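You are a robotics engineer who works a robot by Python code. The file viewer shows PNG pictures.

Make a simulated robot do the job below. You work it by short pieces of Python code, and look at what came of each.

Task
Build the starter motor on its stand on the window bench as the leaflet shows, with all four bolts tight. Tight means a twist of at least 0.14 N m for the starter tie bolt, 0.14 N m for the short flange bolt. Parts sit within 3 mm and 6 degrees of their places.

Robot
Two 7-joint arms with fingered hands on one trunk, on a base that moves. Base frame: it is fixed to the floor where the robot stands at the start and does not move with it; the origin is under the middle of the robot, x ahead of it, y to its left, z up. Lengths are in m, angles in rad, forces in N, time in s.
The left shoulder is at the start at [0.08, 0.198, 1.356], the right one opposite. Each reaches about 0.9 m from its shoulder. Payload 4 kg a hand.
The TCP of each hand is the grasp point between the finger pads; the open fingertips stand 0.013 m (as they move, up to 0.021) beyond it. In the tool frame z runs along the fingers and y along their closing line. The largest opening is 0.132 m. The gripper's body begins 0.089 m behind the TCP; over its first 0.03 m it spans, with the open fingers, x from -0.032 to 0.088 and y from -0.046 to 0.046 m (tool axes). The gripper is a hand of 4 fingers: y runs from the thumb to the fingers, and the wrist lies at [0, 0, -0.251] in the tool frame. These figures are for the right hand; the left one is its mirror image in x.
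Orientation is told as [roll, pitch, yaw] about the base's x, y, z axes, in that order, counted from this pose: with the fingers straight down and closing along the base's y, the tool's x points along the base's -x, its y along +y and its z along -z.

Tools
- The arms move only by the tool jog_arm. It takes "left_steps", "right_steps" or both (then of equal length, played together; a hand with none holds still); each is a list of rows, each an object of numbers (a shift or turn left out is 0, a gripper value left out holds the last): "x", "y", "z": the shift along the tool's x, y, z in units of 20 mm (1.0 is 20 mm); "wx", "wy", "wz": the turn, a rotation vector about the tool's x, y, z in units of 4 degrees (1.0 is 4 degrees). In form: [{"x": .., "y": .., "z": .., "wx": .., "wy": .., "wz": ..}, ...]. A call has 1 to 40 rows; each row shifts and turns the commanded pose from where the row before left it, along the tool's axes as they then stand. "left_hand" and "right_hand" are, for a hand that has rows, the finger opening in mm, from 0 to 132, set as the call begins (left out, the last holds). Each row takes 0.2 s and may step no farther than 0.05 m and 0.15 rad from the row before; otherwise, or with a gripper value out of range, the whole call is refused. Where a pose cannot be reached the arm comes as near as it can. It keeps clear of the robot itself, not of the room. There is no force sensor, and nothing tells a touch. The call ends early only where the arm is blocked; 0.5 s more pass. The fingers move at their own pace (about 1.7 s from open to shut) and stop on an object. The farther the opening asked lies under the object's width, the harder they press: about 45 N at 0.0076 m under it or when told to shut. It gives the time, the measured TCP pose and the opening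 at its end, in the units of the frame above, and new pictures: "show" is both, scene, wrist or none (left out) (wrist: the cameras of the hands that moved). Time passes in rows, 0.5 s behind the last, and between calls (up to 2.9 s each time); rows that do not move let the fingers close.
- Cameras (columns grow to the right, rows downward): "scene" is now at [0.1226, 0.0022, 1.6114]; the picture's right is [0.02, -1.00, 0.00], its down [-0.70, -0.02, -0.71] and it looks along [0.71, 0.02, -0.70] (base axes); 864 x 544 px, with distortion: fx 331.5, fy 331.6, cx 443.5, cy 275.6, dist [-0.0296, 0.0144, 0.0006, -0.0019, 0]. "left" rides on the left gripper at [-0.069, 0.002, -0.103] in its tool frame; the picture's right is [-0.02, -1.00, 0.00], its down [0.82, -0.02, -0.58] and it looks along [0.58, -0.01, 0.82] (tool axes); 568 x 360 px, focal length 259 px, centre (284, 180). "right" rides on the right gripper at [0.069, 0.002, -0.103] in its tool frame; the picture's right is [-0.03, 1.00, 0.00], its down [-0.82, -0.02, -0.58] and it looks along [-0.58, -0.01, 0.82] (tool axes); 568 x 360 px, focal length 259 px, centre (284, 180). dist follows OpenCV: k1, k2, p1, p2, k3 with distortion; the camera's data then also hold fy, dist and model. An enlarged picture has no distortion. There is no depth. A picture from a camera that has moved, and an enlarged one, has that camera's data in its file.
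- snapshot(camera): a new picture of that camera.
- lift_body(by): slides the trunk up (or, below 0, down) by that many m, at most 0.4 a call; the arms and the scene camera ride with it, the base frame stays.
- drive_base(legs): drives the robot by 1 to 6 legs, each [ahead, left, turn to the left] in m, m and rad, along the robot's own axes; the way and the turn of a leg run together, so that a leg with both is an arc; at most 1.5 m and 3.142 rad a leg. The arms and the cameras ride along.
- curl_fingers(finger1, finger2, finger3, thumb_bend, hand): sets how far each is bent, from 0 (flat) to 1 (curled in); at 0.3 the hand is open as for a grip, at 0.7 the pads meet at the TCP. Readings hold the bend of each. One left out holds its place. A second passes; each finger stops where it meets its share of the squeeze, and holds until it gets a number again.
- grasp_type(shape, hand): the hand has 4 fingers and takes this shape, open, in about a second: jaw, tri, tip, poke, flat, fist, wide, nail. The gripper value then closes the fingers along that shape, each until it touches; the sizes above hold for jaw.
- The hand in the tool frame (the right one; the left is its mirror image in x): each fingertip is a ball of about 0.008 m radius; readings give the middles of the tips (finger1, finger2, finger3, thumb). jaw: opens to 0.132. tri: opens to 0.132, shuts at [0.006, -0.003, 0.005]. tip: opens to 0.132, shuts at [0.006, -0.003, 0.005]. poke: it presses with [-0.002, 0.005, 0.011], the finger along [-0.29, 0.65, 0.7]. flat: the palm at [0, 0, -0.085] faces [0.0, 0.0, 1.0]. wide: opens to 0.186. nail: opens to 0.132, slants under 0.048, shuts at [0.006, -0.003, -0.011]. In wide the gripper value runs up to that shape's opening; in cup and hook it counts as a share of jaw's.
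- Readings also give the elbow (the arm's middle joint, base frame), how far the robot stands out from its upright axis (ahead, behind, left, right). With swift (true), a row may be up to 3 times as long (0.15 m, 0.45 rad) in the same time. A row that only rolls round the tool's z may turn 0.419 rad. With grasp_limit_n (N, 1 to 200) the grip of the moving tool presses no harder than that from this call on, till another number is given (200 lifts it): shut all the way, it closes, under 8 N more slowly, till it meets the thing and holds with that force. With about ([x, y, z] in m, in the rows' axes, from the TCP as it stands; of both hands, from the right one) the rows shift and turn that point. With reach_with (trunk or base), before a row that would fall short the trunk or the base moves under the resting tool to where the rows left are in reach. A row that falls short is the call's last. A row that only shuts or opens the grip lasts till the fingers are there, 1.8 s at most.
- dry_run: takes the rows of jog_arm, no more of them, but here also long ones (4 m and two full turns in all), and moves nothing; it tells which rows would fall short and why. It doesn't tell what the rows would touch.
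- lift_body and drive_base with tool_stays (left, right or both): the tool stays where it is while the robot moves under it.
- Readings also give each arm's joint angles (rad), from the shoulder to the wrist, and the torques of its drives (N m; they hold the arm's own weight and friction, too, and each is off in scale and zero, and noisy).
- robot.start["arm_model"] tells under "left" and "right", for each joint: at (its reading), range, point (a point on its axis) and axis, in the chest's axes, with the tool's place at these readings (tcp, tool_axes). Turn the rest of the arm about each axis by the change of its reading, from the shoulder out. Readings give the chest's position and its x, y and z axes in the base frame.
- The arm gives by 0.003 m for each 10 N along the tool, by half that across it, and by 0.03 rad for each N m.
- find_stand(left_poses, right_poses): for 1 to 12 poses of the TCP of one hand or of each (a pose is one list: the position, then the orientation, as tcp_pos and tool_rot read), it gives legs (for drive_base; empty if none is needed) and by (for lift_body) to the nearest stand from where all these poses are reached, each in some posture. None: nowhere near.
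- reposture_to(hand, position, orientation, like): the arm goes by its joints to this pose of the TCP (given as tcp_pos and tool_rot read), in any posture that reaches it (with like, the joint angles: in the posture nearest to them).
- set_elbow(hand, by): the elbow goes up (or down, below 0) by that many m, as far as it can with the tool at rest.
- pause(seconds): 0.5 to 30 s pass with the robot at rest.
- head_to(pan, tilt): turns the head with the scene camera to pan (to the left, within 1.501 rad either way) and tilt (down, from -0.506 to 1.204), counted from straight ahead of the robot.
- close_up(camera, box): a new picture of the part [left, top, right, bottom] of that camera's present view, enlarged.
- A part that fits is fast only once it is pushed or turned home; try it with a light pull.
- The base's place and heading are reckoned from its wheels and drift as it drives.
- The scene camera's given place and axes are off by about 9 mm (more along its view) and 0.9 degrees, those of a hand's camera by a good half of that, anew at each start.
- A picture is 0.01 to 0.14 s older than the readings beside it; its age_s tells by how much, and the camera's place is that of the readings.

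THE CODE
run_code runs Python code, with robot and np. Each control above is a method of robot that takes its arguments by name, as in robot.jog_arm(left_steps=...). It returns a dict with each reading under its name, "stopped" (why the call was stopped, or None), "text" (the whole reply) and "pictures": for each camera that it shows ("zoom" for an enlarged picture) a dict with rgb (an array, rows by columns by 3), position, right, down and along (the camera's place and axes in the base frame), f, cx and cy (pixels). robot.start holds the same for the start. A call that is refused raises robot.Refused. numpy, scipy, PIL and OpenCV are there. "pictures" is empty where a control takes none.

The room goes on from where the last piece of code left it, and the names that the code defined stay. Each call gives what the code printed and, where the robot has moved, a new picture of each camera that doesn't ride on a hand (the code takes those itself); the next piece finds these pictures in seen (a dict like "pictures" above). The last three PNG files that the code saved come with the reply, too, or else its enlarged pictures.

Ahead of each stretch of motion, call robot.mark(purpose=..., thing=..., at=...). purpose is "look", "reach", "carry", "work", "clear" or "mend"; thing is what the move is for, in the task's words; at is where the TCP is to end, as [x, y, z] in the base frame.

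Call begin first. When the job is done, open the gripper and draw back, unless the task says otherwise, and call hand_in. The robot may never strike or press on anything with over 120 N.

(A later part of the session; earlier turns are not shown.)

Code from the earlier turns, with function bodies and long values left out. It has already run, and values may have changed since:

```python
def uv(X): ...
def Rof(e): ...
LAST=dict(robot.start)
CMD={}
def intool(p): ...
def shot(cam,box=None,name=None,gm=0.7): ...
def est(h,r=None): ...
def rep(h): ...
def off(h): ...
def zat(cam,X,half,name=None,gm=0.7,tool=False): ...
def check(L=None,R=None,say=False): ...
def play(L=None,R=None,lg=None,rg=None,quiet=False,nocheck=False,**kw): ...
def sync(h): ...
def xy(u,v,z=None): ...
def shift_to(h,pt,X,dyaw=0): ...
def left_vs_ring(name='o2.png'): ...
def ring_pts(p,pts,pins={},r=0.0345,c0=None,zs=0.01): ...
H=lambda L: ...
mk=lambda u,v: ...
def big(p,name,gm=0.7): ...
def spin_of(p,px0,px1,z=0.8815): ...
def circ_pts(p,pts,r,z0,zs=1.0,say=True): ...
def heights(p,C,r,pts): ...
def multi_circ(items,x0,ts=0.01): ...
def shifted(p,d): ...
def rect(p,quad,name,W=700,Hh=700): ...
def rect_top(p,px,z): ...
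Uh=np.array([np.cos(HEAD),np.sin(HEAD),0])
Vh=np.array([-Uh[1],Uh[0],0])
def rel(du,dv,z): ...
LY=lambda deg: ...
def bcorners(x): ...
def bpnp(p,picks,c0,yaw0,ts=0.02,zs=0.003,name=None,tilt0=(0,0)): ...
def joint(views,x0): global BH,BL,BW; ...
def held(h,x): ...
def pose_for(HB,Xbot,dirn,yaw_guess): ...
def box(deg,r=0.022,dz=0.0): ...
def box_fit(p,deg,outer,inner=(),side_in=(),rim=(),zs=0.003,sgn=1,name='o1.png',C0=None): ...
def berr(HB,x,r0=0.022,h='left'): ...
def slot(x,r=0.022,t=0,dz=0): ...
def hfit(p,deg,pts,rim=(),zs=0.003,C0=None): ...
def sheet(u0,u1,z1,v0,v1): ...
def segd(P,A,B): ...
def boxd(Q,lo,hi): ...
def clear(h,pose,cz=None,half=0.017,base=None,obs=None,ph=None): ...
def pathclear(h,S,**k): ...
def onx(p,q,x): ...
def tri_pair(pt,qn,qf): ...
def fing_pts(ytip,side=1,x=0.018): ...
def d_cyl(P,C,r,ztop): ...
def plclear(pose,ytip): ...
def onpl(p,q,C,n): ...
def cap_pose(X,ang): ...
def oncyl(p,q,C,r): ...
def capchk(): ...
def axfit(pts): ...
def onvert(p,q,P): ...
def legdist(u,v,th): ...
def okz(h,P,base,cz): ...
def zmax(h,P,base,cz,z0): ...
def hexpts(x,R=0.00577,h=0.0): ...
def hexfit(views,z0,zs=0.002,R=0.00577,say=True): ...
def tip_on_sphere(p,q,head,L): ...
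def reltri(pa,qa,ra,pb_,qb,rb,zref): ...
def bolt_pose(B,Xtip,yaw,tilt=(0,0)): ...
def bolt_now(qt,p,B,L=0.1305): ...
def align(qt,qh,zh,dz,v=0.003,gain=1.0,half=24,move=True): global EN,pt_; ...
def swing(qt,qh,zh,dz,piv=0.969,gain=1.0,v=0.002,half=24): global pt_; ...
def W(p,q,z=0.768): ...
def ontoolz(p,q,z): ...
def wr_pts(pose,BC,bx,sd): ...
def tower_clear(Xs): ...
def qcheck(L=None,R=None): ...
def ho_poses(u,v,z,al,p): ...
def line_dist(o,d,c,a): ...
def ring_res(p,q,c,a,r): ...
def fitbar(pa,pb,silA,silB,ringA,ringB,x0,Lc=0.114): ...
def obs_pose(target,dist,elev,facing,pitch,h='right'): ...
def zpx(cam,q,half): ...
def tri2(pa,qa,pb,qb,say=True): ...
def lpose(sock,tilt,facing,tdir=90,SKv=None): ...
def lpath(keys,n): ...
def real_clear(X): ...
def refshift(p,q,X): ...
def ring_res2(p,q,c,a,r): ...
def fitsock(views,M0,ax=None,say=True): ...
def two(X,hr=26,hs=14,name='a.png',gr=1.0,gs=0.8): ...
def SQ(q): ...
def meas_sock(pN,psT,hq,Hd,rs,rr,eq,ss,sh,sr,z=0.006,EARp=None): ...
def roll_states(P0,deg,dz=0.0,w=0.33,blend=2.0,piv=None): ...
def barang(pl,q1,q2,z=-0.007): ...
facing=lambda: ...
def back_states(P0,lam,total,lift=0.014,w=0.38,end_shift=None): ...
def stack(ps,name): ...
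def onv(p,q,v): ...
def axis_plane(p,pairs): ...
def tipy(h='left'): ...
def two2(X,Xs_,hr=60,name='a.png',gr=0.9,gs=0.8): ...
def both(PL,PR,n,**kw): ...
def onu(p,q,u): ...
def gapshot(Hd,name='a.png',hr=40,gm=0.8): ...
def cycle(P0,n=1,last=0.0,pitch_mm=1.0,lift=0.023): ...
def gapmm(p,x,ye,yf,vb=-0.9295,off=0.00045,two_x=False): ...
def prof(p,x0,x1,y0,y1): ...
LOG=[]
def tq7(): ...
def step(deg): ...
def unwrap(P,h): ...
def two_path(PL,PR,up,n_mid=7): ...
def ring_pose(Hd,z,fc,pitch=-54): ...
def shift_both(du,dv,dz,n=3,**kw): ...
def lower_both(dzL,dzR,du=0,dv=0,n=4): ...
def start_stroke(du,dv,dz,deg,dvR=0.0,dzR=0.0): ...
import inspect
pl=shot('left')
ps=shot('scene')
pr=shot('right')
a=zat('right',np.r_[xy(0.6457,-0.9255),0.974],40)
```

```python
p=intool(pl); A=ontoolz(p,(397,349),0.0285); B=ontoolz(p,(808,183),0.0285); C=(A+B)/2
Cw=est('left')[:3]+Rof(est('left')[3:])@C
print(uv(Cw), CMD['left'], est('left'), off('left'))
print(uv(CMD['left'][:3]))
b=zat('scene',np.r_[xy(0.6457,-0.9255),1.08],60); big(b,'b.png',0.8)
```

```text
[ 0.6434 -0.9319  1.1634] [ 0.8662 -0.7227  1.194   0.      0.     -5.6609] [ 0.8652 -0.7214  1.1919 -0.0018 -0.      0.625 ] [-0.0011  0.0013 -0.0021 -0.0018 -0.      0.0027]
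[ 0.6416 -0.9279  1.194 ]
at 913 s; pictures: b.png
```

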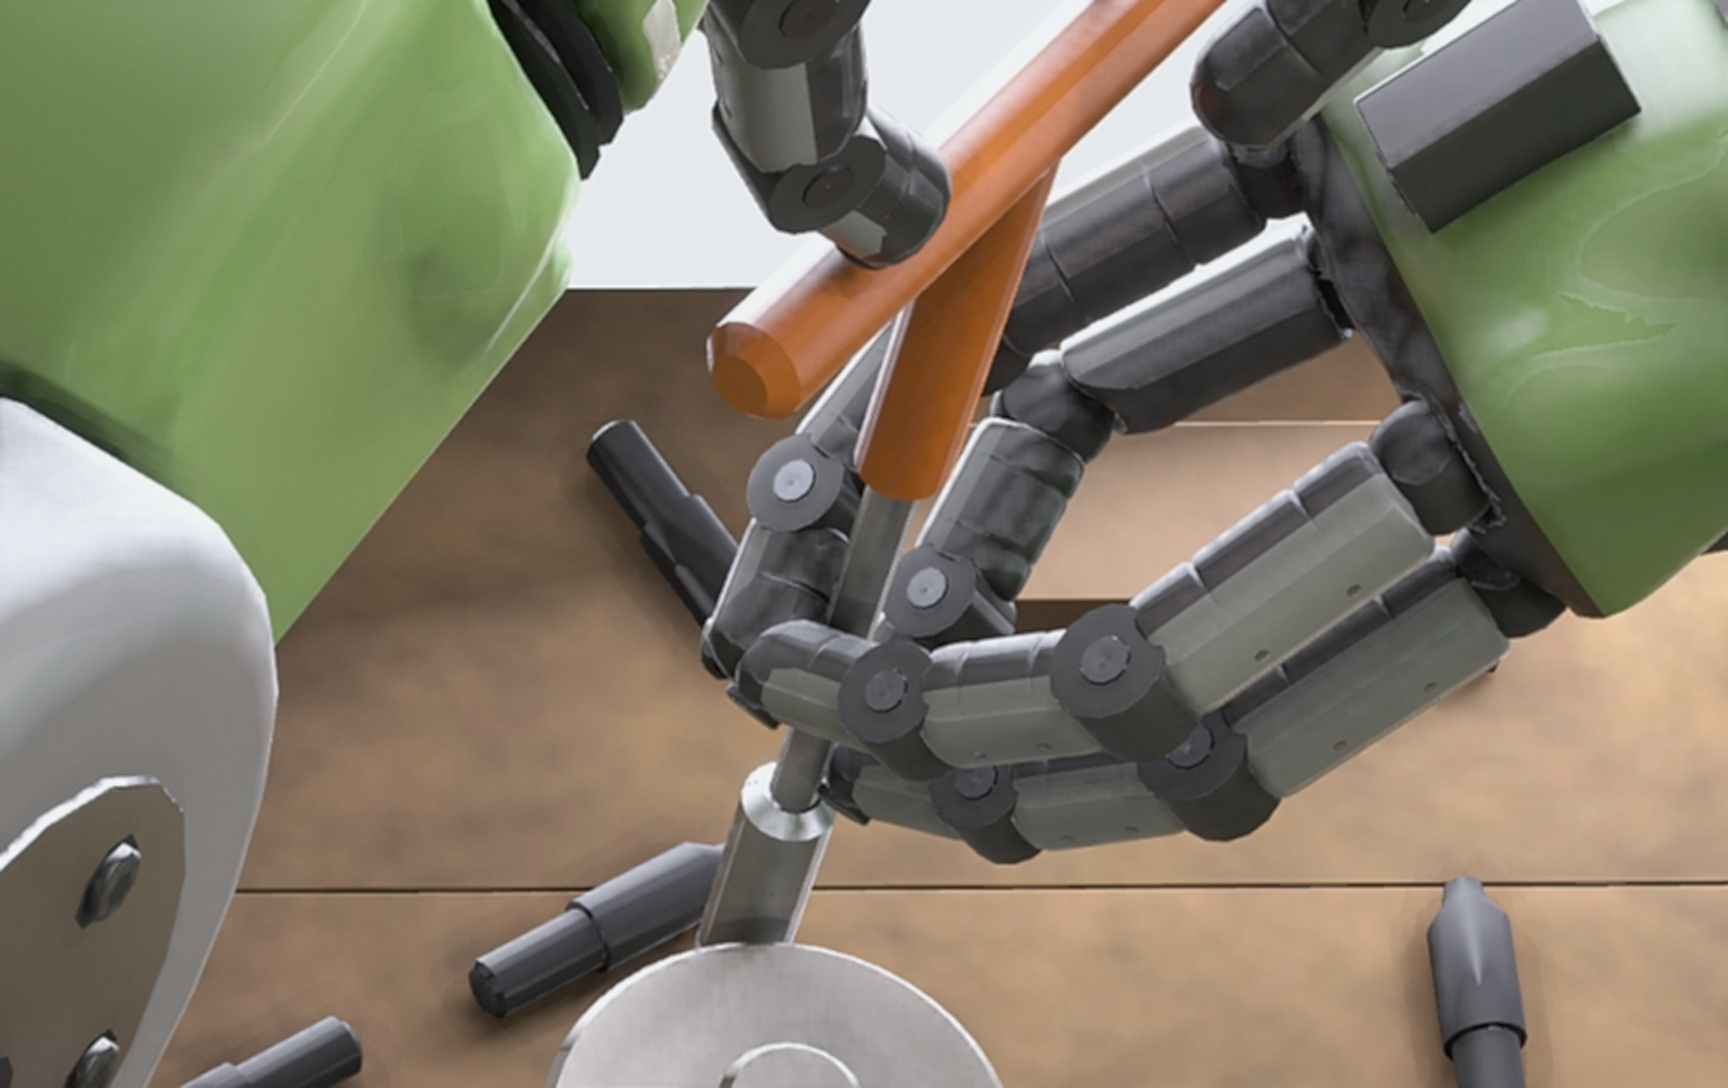

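```python
P0=CMD['left'].copy()
P1=P0.copy(); P1[5]+=np.radians(108); P1[:3]+=(0.0008*Uh-0.002*Vh)
P2=P1.copy(); P2[2]=1.1675
K=np.array([P0,P0+[0,0,0.002,0,0,0.4],P1+[0,0,0,0,0,-0.12],P1+[0,0,-0.008,0,0,0],P2]); T=np.array([0,1.3,5.4,6.8,9.0]); bl=1.5; N=int(np.ceil(T[-1]+bl)); T=T*(N-bl)/T[-1]
S=np.array([[np.interp(np.linspace(k-bl,k,21) if k<N else [N],T,K[:,j]).mean() for j in range(6)] for k in range(1,N+1)])
robot.mark(purpose='mend',thing='socket wrench bar',at=[float(x) for x in P2[:3]])
play(L=S,swift=True)
print(facing(),uv(est('left')[:3]),tipy(),tq7())
pl=shot('left'); big(pl,'a.png')
```

```text
left t 915.8 pos [ 0.8666 -0.7238  1.166 ] rot [ 0.0014 -0.0002  2.5091] err mm [-1.   0.6 -1.5] mrad [ 1. -0.  2.] grip 0.0393
   q [-0.658, 0.768, 0.887, 0.258, 0.956, -2.461, -0.859] tq [0.17, 18.29, 13.39, 6.16, -0.01, 0.08, -0.04] elbow [0.5856, -0.6073, 1.3515] chest z 1.4213
-51.89342939779857 [ 0.6416 -0.929   1.166 ] [26.7, 27.8, -27.6, -26.1] -0.04
at 916 s; pictures: scene, a.png
```

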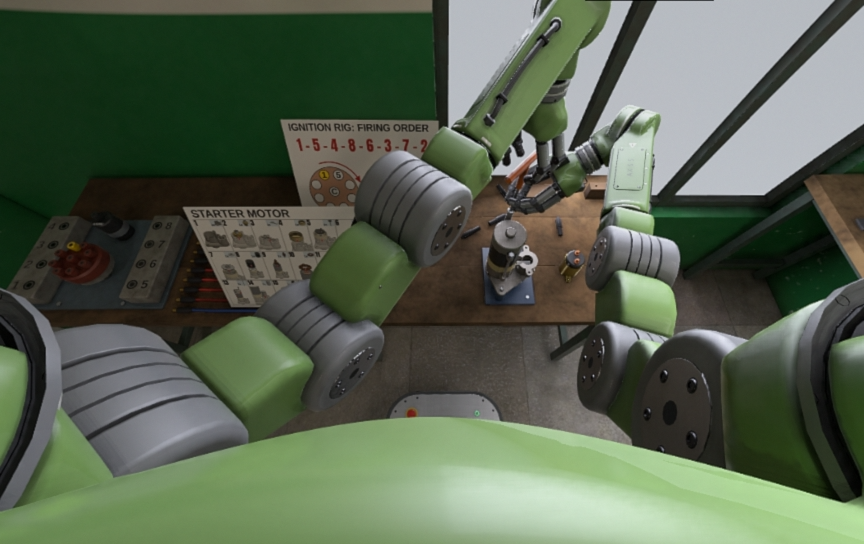

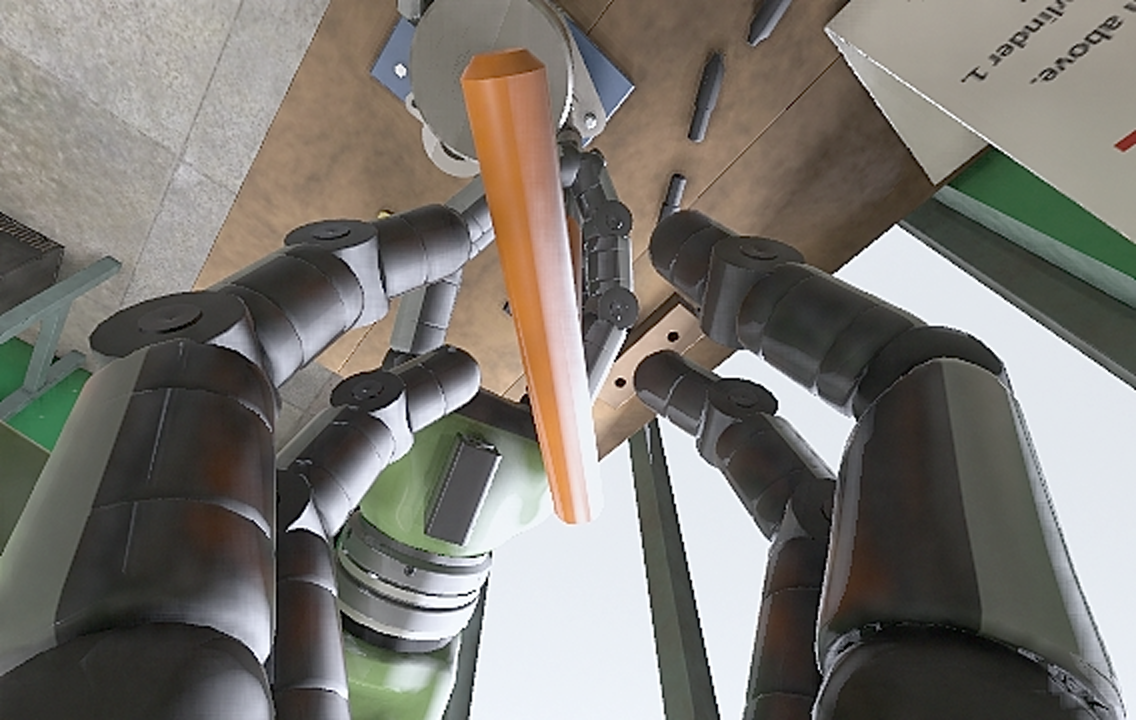

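```python
robot.mark(purpose='work',thing='starter tie bolt (far)',at=[float(x) for x in CMD['left'][:3]])
LOG.clear()
def stepn(degs,thr=0.22):
    for d in degs:
        step(d)
        if abs(LOG[-1][1]-0.05)>thr or max(abs(np.array(LOG[-1][3])))>30.5: return True
    return False
print(stepn([22,12,12,12]))
pl=shot('left'); big(pl,'a.png')
```

```text
(np.float64(-74.3), 0.07, -5, [28.0, 27.8, -27.6, -26.1], -1.208)
(np.float64(-86.2), 0.02, -4, [27.9, 27.8, -27.6, -26.1], -1.393)
(np.float64(-98.0), 0.05, 1, [27.9, 27.8, -27.6, -26.1], -1.576)
(np.float64(-110.2), 0.04, -3, [27.9, 27.8, -27.6, -26.1], -1.759)
False
at 919 s; pictures: scene, a.png
```

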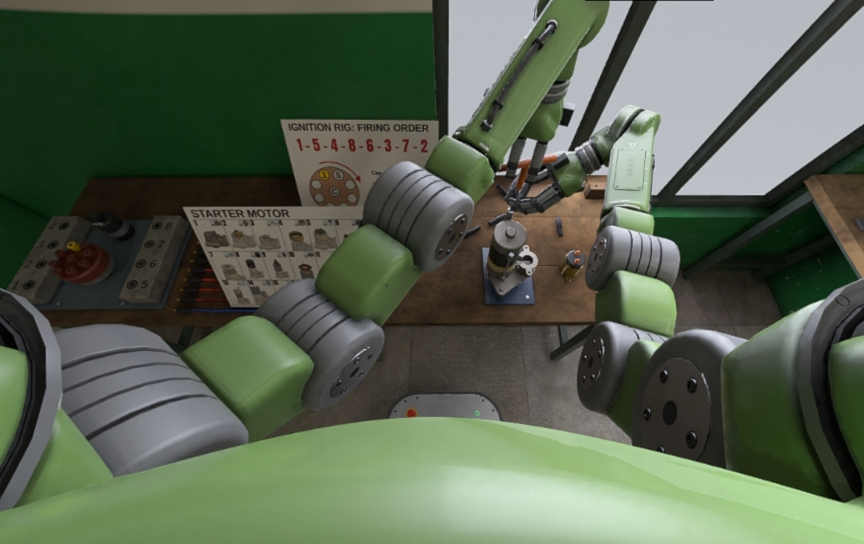

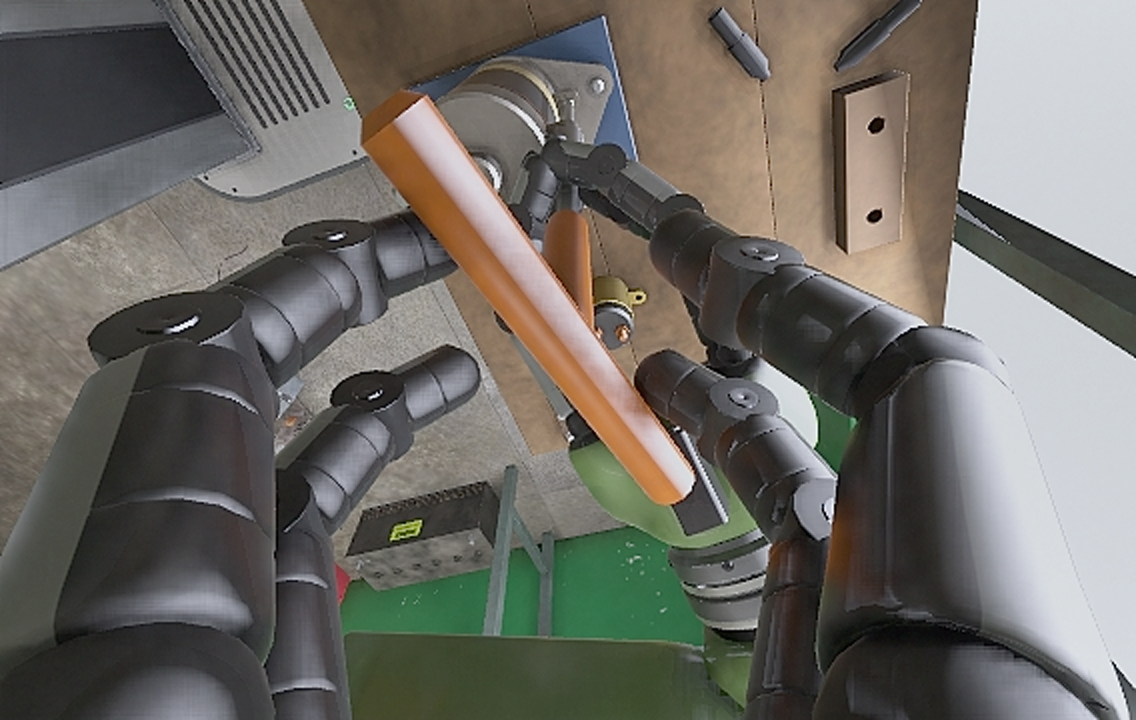

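```python
def backstroke(f_end,lift=0.030,over=0.0):
    """lift off the bar, swing back to facing f_end (deg) and come down round the bar"""
    P0=CMD['left'].copy(); d=f_end-facing()
    K=np.array([(0,0,0),(1.0,12,0.004),(2.6,24,lift-0.004),(3.6,45,lift),(3.6+(d-57)/22.5,d-12,lift),(4.8+(d-57)/22.5,d,lift-0.008),(6.6+(d-57)/22.5,d,0)],float)
    b=1.5; N=int(np.ceil(K[-1,0]+b)); T=K[:,0]*(N-b)/K[-1,0]; out=[]
    for k in range(1,N+1):
        ts=np.linspace(k-b,k,21) if k<N else np.array([N])
        p=P0.copy(); p[5]+=np.radians(np.interp(ts,T,K[:,1]).mean()); p[2]+=np.interp(ts,T,K[:,2]).mean(); out.append(p)
    return np.array(out)
hit=stepn([18,18,18])
print(hit)
if not hit:
    S=backstroke(facing()+180+24); print(len(S), check(L=S))
    pl=shot('left'); big(pl,'a.png')
```

```text
(np.float64(-128.0), -0.04, 0, [27.9, 27.8, -27.6, -26.1], -2.07)
(np.float64(-146.4), 0.01, -6, [27.9, 27.8, -27.6, -26.1], -2.389)
(np.float64(-164.2), 0.05, -3, [27.9, 27.8, -27.6, -26.1], -2.662)
False
15 True
at 921 s; pictures: scene, a.png
```

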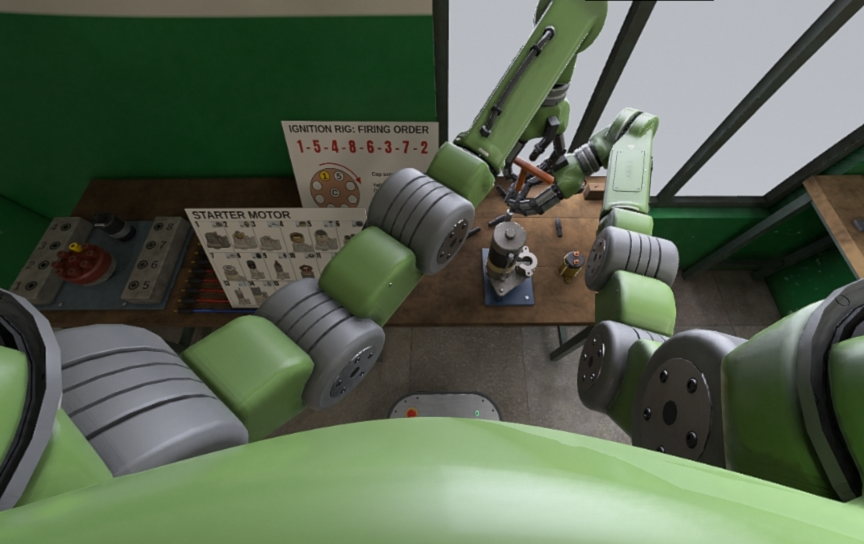

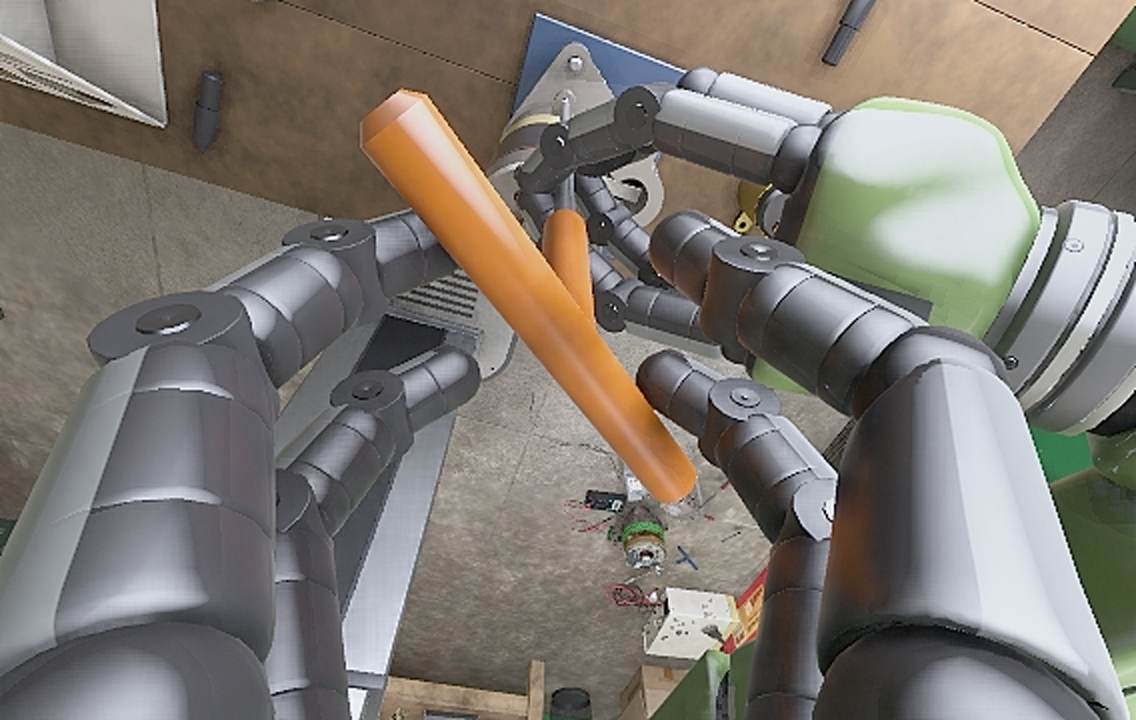

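```python
play(L=S,swift=True)
print(facing(),uv(est('left')[:3]),tipy(),tq7())
pl=shot('left'); big(pl,'a.png')
```

```text
left t 924.0 pos [ 0.8677 -0.7241  1.1637] rot [ 0.003  -0.005  -2.1653] err mm [ 0.1  0.3 -3.5] mrad [ 3. -5.  5.] grip 0.0398
   q [-0.656, 0.759, 0.881, 0.264, 0.944, -2.44, 0.735] tq [0.15, 18.09, 13.69, 6.27, 0.05, 0.08, 0.0] elbow [0.5846, -0.6061, 1.3518] chest z 1.425
40.28515990751717 [ 0.6426 -0.9296  1.1637] [27.9, 27.8, -27.6, -26.1] 0.0
at 924 s; pictures: scene, a.png
```

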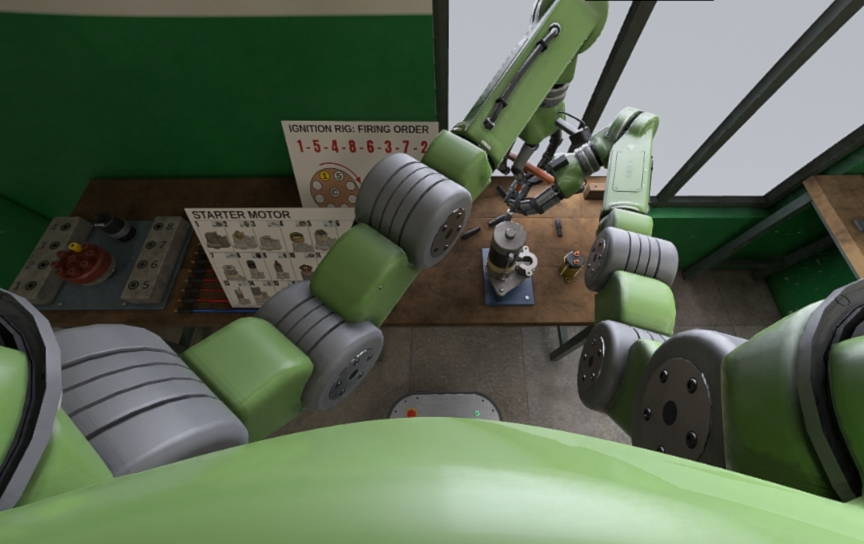

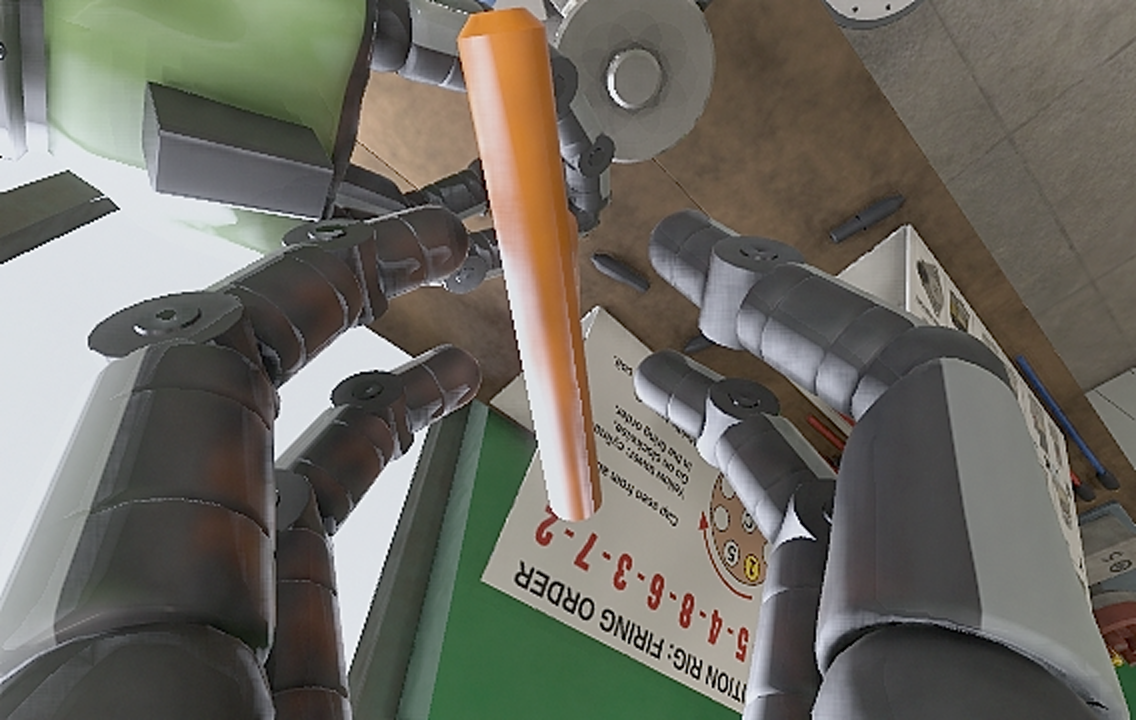

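```python
def stepz(deg,dz=0.0):
    P=CMD['left'].copy(); P[5]-=np.radians(deg); P[2]+=dz
    play(L=np.array([P]),quiet=True,nocheck=True,swift=True)
    LOG.append((round(float(facing()),1),tq7(),round(off('left')[5]*1000),tipy(),round(float(est('left')[2]),4))); print(LOG[-1])
    return abs(LOG[-1][1]-0.04)>0.16 or max(abs(np.array(LOG[-1][3])))>29.5
def stroke(degs,dz0=0.0):
    for i,d in enumerate(degs):
        if stepz(d,dz0 if i==0 else 0): return True
    return False
hit=stroke([24.5]+[22.5]*8,0.0015)
pl=shot('left'); big(pl,'a.png')
```

```text
(15.3, 0.08, -3, [27.9, 27.8, -27.6, -26.1], 1.1659)
(-7.2, 0.04, -3, [27.8, 27.8, -27.6, -26.1], 1.1654)
(-29.5, 0.02, 0, [28.9, 27.8, -27.6, -26.1], 1.1658)
(-52.1, 0.05, -1, [27.9, 27.8, -27.6, -26.1], 1.1662)
(-74.5, -0.02, 0, [27.9, 27.8, -27.6, -26.1], 1.1664)
(-97.0, 0.01, 0, [27.9, 27.8, -27.6, -26.1], 1.1654)
(-119.8, 0.07, -5, [27.9, 27.8, -27.6, -26.1], 1.1666)
(-142.2, 0.07, -3, [27.9, 27.8, -27.6, -26.1], 1.165)
(-164.2, 0.05, 4, [27.9, 27.8, -27.6, -26.1], 1.164)
at 931 s; pictures: scene, a.png
```

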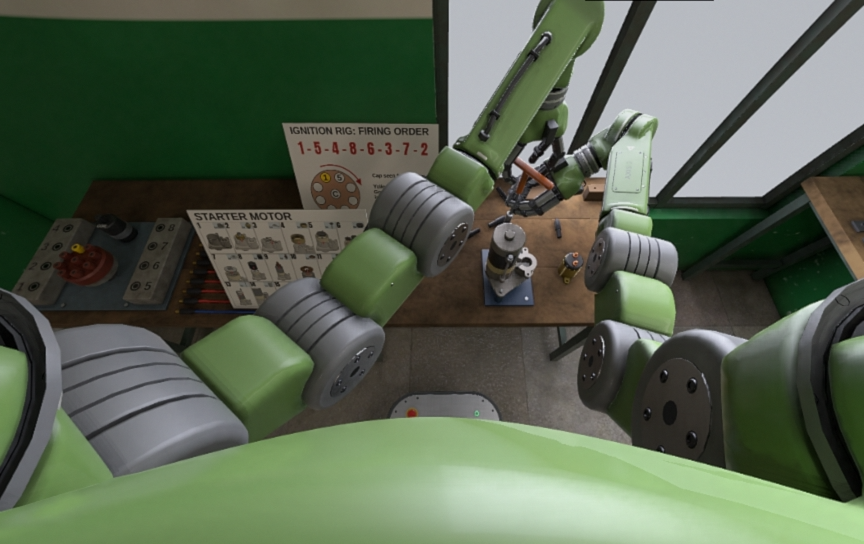

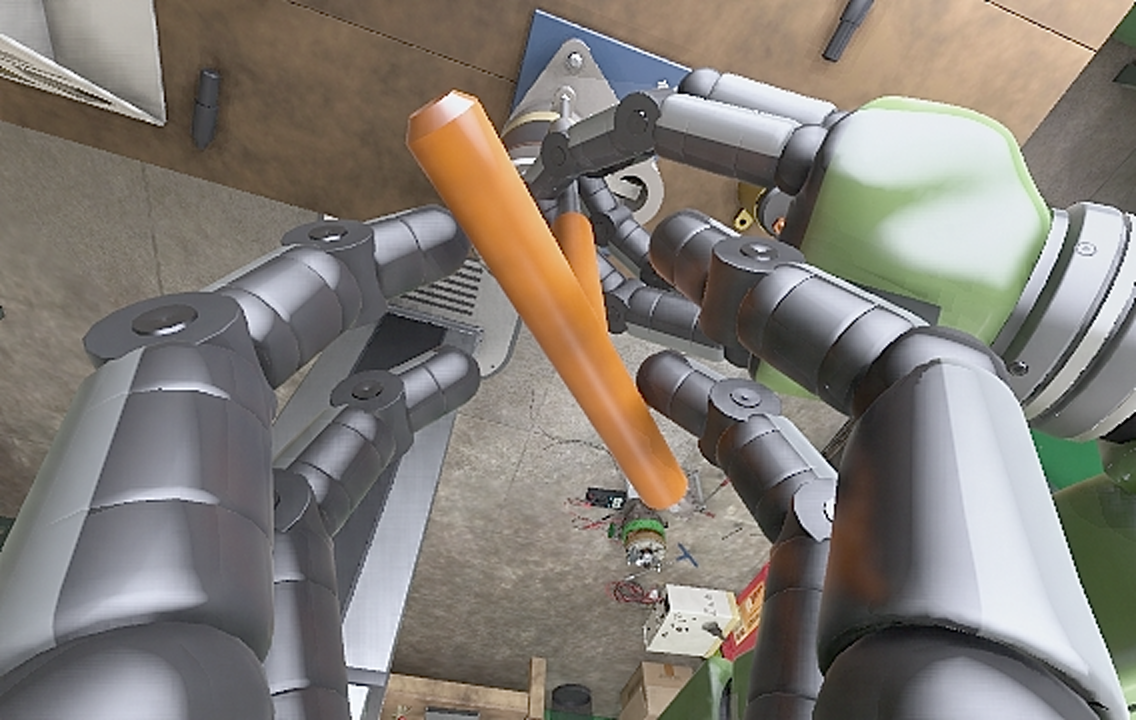

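```python
print(uv(est('right')[:3]), LAST['chest position'])
a=zat('right',np.r_[xy(0.6457,-0.9255),0.974],40); big(a,'b.png',1.0)
S=backstroke(facing()+180+24); play(L=S,swift=True)
print(facing(),uv(est('left')[:3]),uv(est('right')[:3]),tipy(),tq7())
pl=shot('left'); big(pl,'a.png')
```

```text
[ 0.6436 -0.9358  1.0485] [0.3062, -0.7153, 1.4312]
left t 934.8 pos [ 0.8671 -0.7231  1.1669] rot [-0.0012 -0.0019 -2.1825] err mm [-0.5  1.3 -1.8] mrad [-1. -2. -4.] grip 0.0399
   q [-0.656, 0.766, 0.888, 0.25, 0.944, -2.445, 0.721] tq [0.5, 17.81, 13.74, 6.22, 0.12, 0.01, 0.02] elbow [0.5868, -0.6078, 1.3525] chest z 1.4252
39.29689875749048 [ 0.6423 -0.9285  1.1669] [ 0.6438 -0.9354  1.05  ] [27.9, 27.8, -27.6, -26.1] 0.02
at 935 s; pictures: scene, b.png, a.png
```

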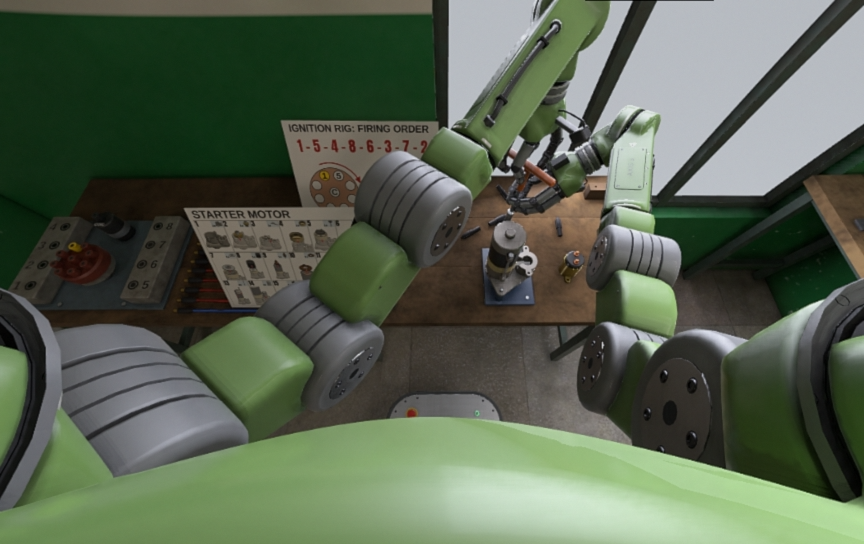

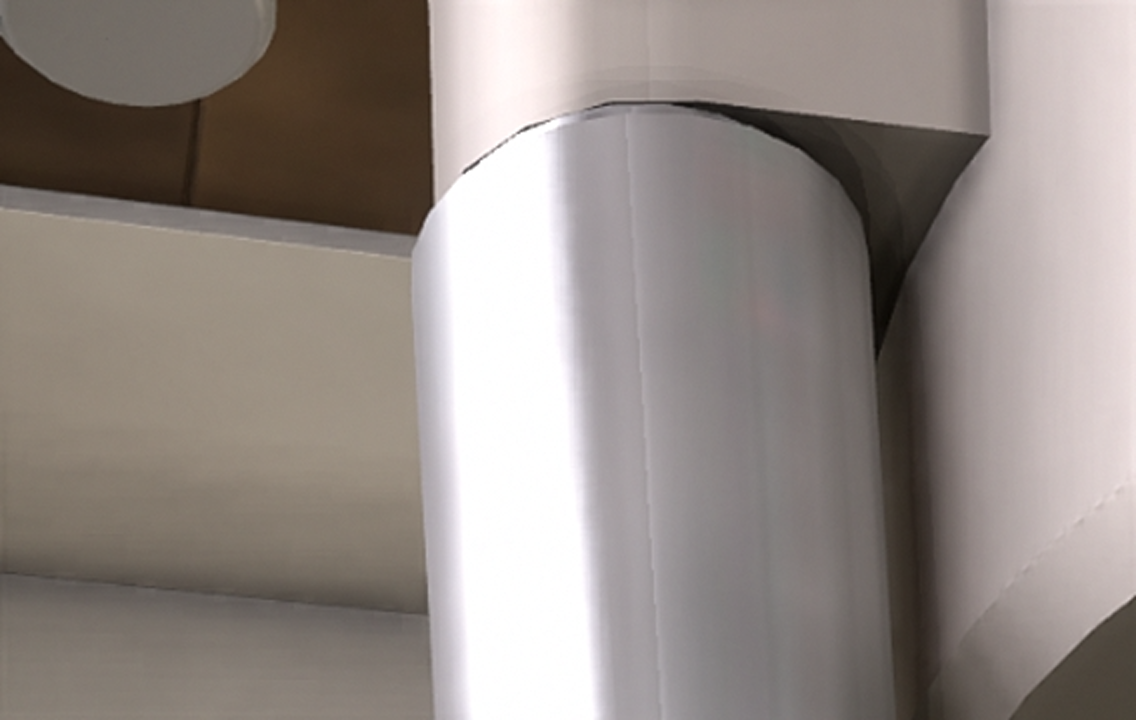

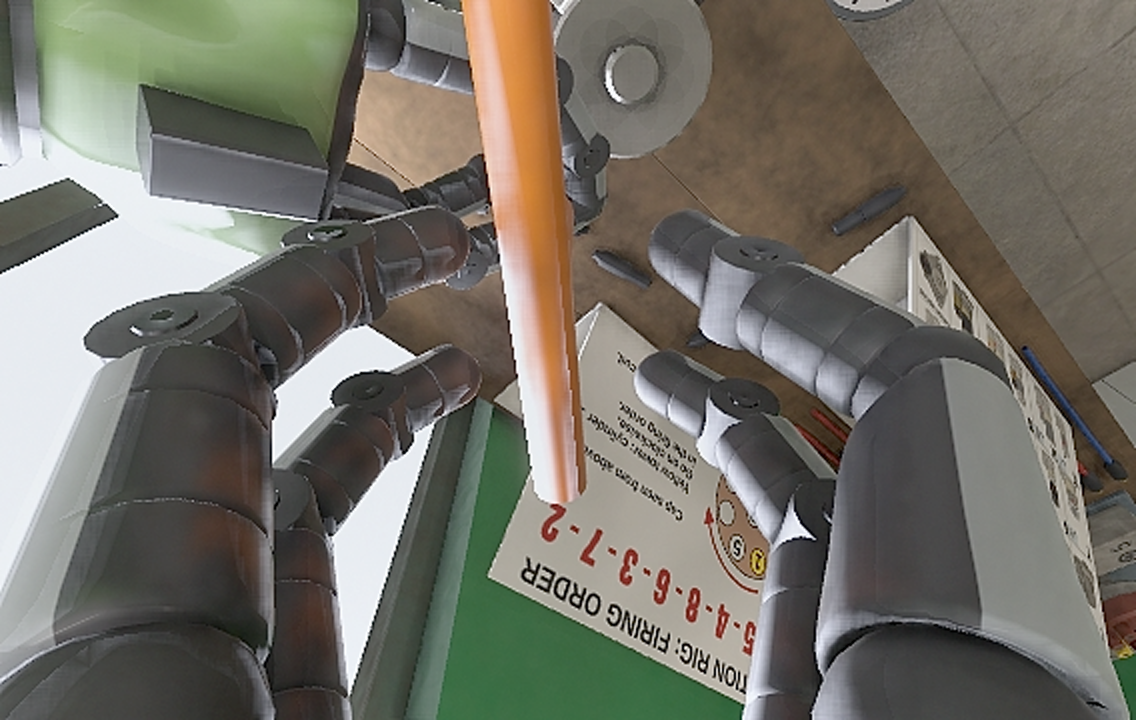

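```python
RING=est('right').copy(); RING[:2]=xy(0.6437,-0.9328); RING[2]=1.0462
def stepb(deg,dz=0.0):
    """left rolls; right holds its ring pose"""
    P=CMD['left'].copy(); P[5]-=np.radians(deg); P[2]+=dz
    play(L=np.array([P]),R=np.array([CMD['right']]),quiet=True,nocheck=True,swift=True)
    LOG.append((round(float(facing()),1),tq7(),round(off('left')[5]*1000),tipy(),round(float(est('left')[2]),4))); print(LOG[-1],uv(est('right')[:3]))
    return abs(LOG[-1][1]-0.04)>0.16 or max(abs(np.array(LOG[-1][3])))>29.5
sync('right'); PR=CMD['right'].copy(); PR[:3]=RING[:3]
PL=CMD['left'].copy(); PL[5]-=np.radians(26)
both(PL,PR,2,quiet=True,swift=True)
print(facing(),uv(est('right')[:3]),tipy('right'),tq7())
pl=shot('left'); big(pl,'a.png')
```

```text
13.418917539820256 [ 0.6453 -0.9331  1.0459] [5.2, 3.9, -0.4, -4.1] 0.08
at 936 s; pictures: scene, a.png
```

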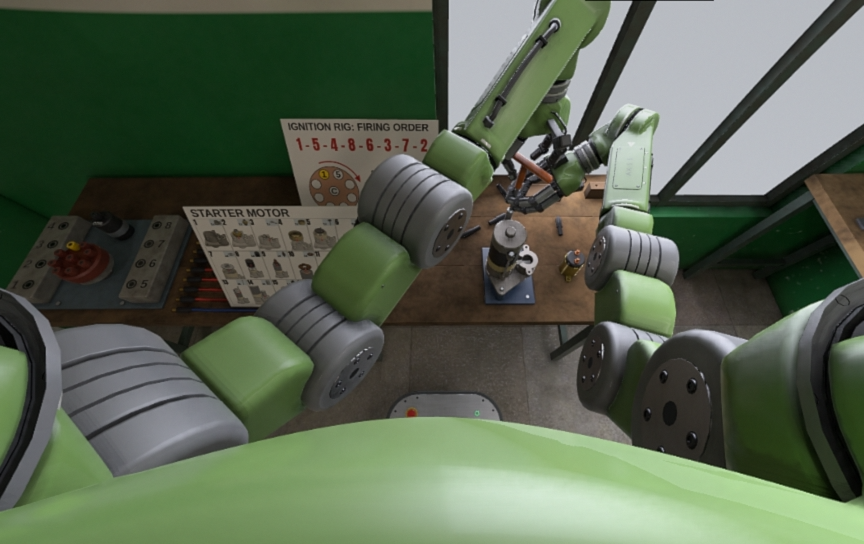

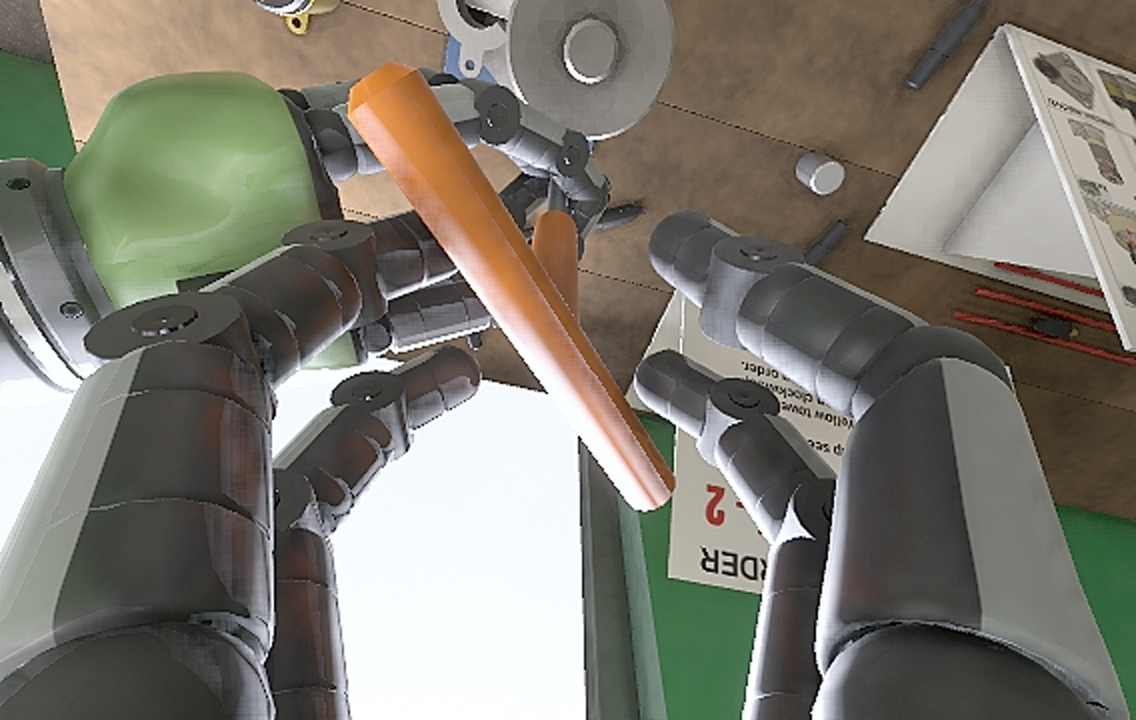

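```python
def stroke(degs,dz0=0.0):
    for i,d in enumerate(degs):
        if stepb(d,dz0 if i==0 else 0): return True
    return False
hit=stroke([22.2]*8,-0.001)
pl=shot('left'); big(pl,'a.png')
a=zat('right',np.r_[xy(0.6457,-0.9255),0.974],40); big(a,'b.png',1.0)
```

```text
(-8.7, 0.08, 0, [27.9, 27.8, -27.6, -26.1], 1.162) [ 0.6448 -0.9322  1.0446]
(-30.9, 0.04, 0, [27.9, 27.8, -27.6, -26.1], 1.1642) [ 0.6451 -0.932   1.0447]
(-53.5, 0.07, -6, [27.9, 27.8, -27.6, -26.1], 1.1654) [ 0.6446 -0.9324  1.0453]
(-75.5, 0.06, -4, [27.9, 27.8, -27.6, -26.1], 1.1642) [ 0.6442 -0.9323  1.0445]
(-97.5, -0.01, -1, [27.9, 27.8, -27.6, -26.1], 1.1652) [ 0.6446 -0.9322  1.0453]
(-119.9, -0.01, -3, [27.9, 27.8, -28.3, -26.1], 1.1653) [ 0.6453 -0.9311  1.0451]
(-141.9, 0.1, -1, [28.0, 27.8, -28.3, -26.1], 1.1655) [ 0.6454 -0.9316  1.0448]
(-164.0, 0.01, 2, [29.0, 27.8, -28.3, -26.1], 1.1646) [ 0.645  -0.9314  1.0442]
at 943 s; pictures: scene, a.png, b.png
```

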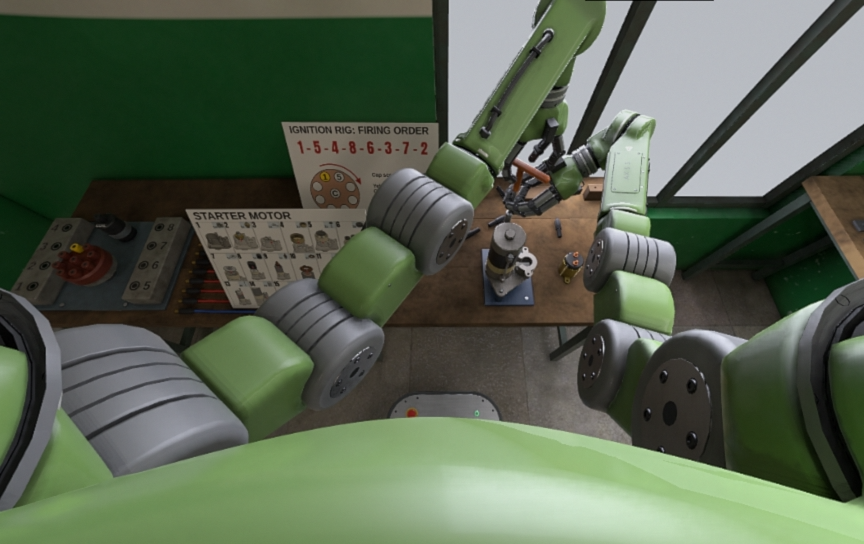

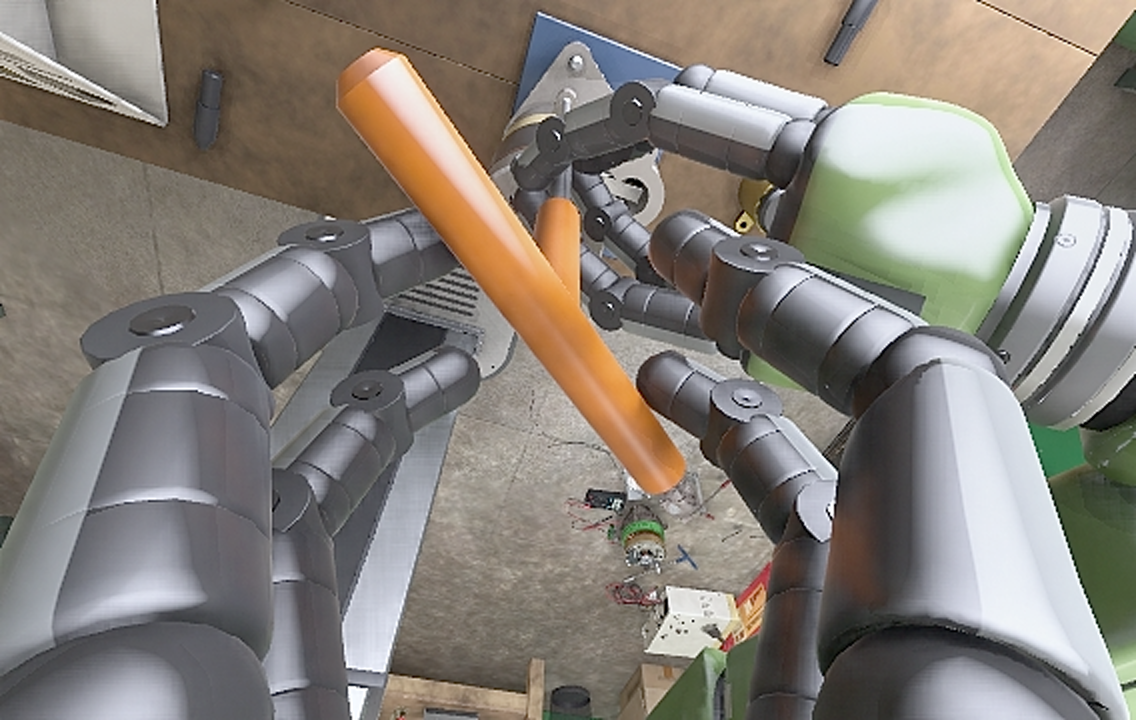

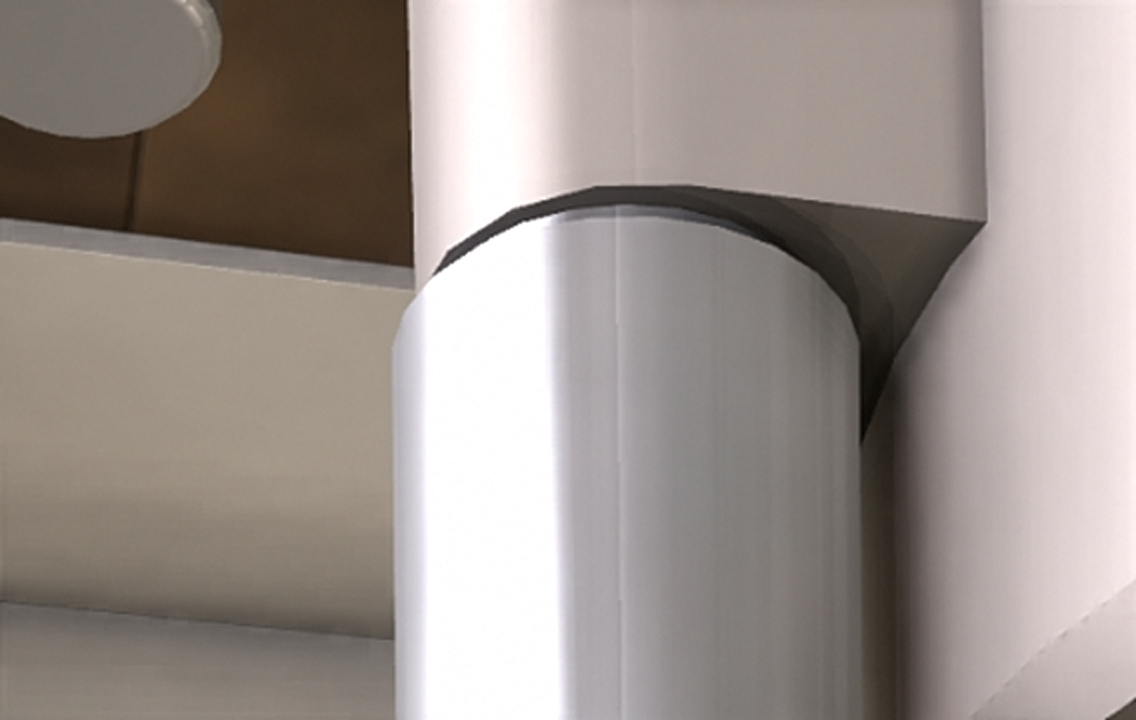

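```python
S=backstroke(facing()+180+24); PR=CMD['right'].copy(); PR[:3]+=-0.001*Uh-0.0012*Vh+[0,0,0.0007]
SR=CMD['right']+np.outer(np.clip(np.arange(1,len(S)+1)/4,0,1),PR-CMD['right'])
play(L=S,R=SR,swift=True,quiet=True)
print(facing(),uv(est('left')[:3]),uv(est('right')[:3]),tipy(),tq7())
pl=shot('left'); big(pl,'a.png')
```

```text
39.87428686385766 [ 0.6427 -0.9287  1.1664] [ 0.6427 -0.9328  1.0457] [27.5, 27.8, -28.3, -26.1] -0.04
at 946 s; pictures: scene, a.png
```

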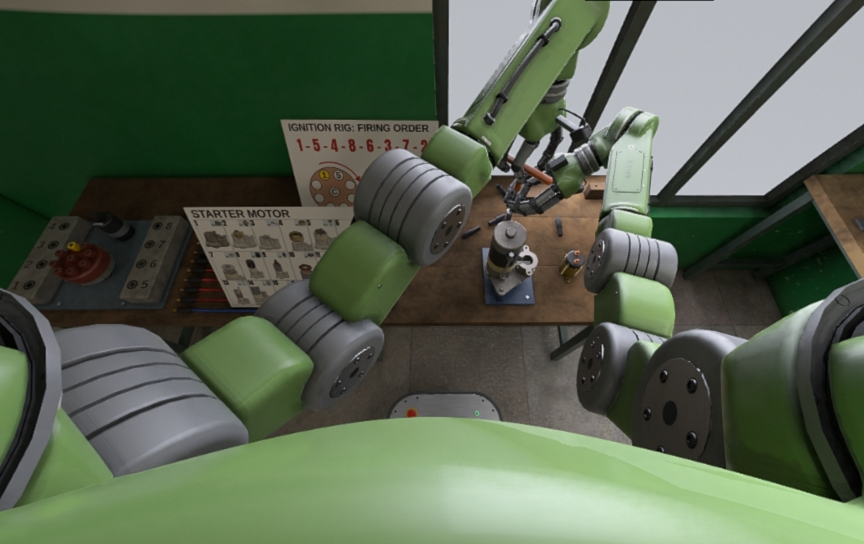

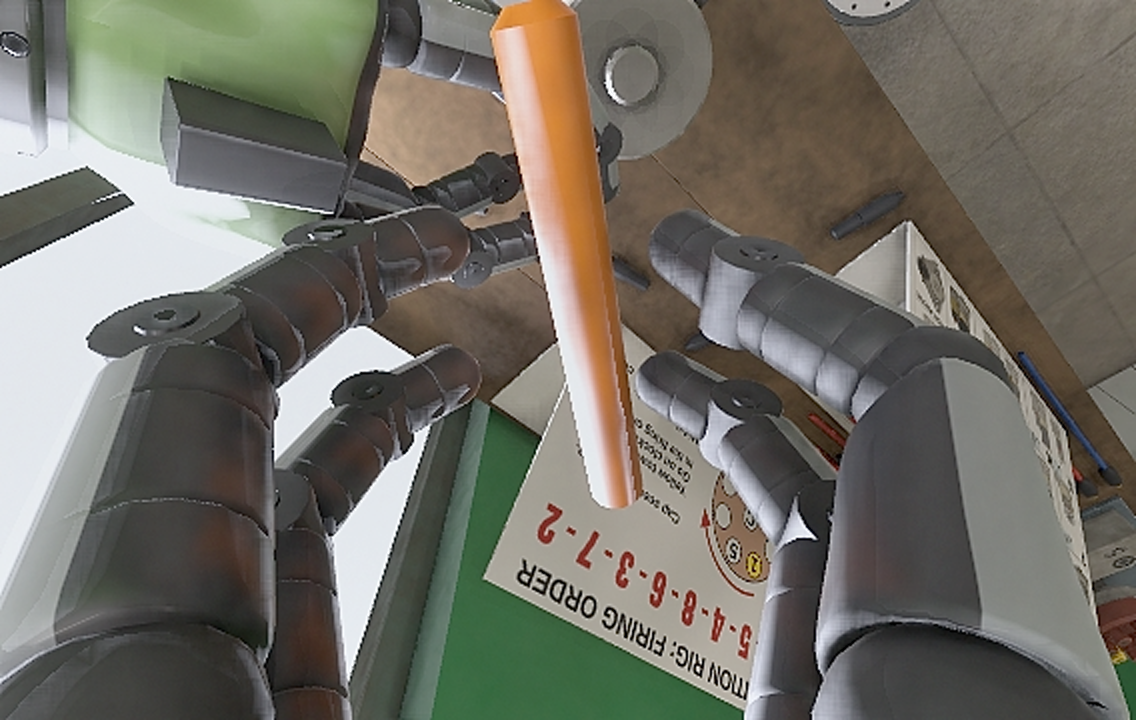

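```python
hit=stroke([24]+[20]*9,-0.0005)
pl=shot('left'); big(pl,'a.png')
a=zat('right',np.r_[xy(0.6457,-0.9255),0.974],40); big(a,'b.png',1.0)
```

```text
(15.9, 0.07, 0, [27.5, 27.8, -29.7, -26.1], 1.1648) [ 0.643  -0.933   1.0442]
at 947 s; pictures: scene, a.png, b.png
```

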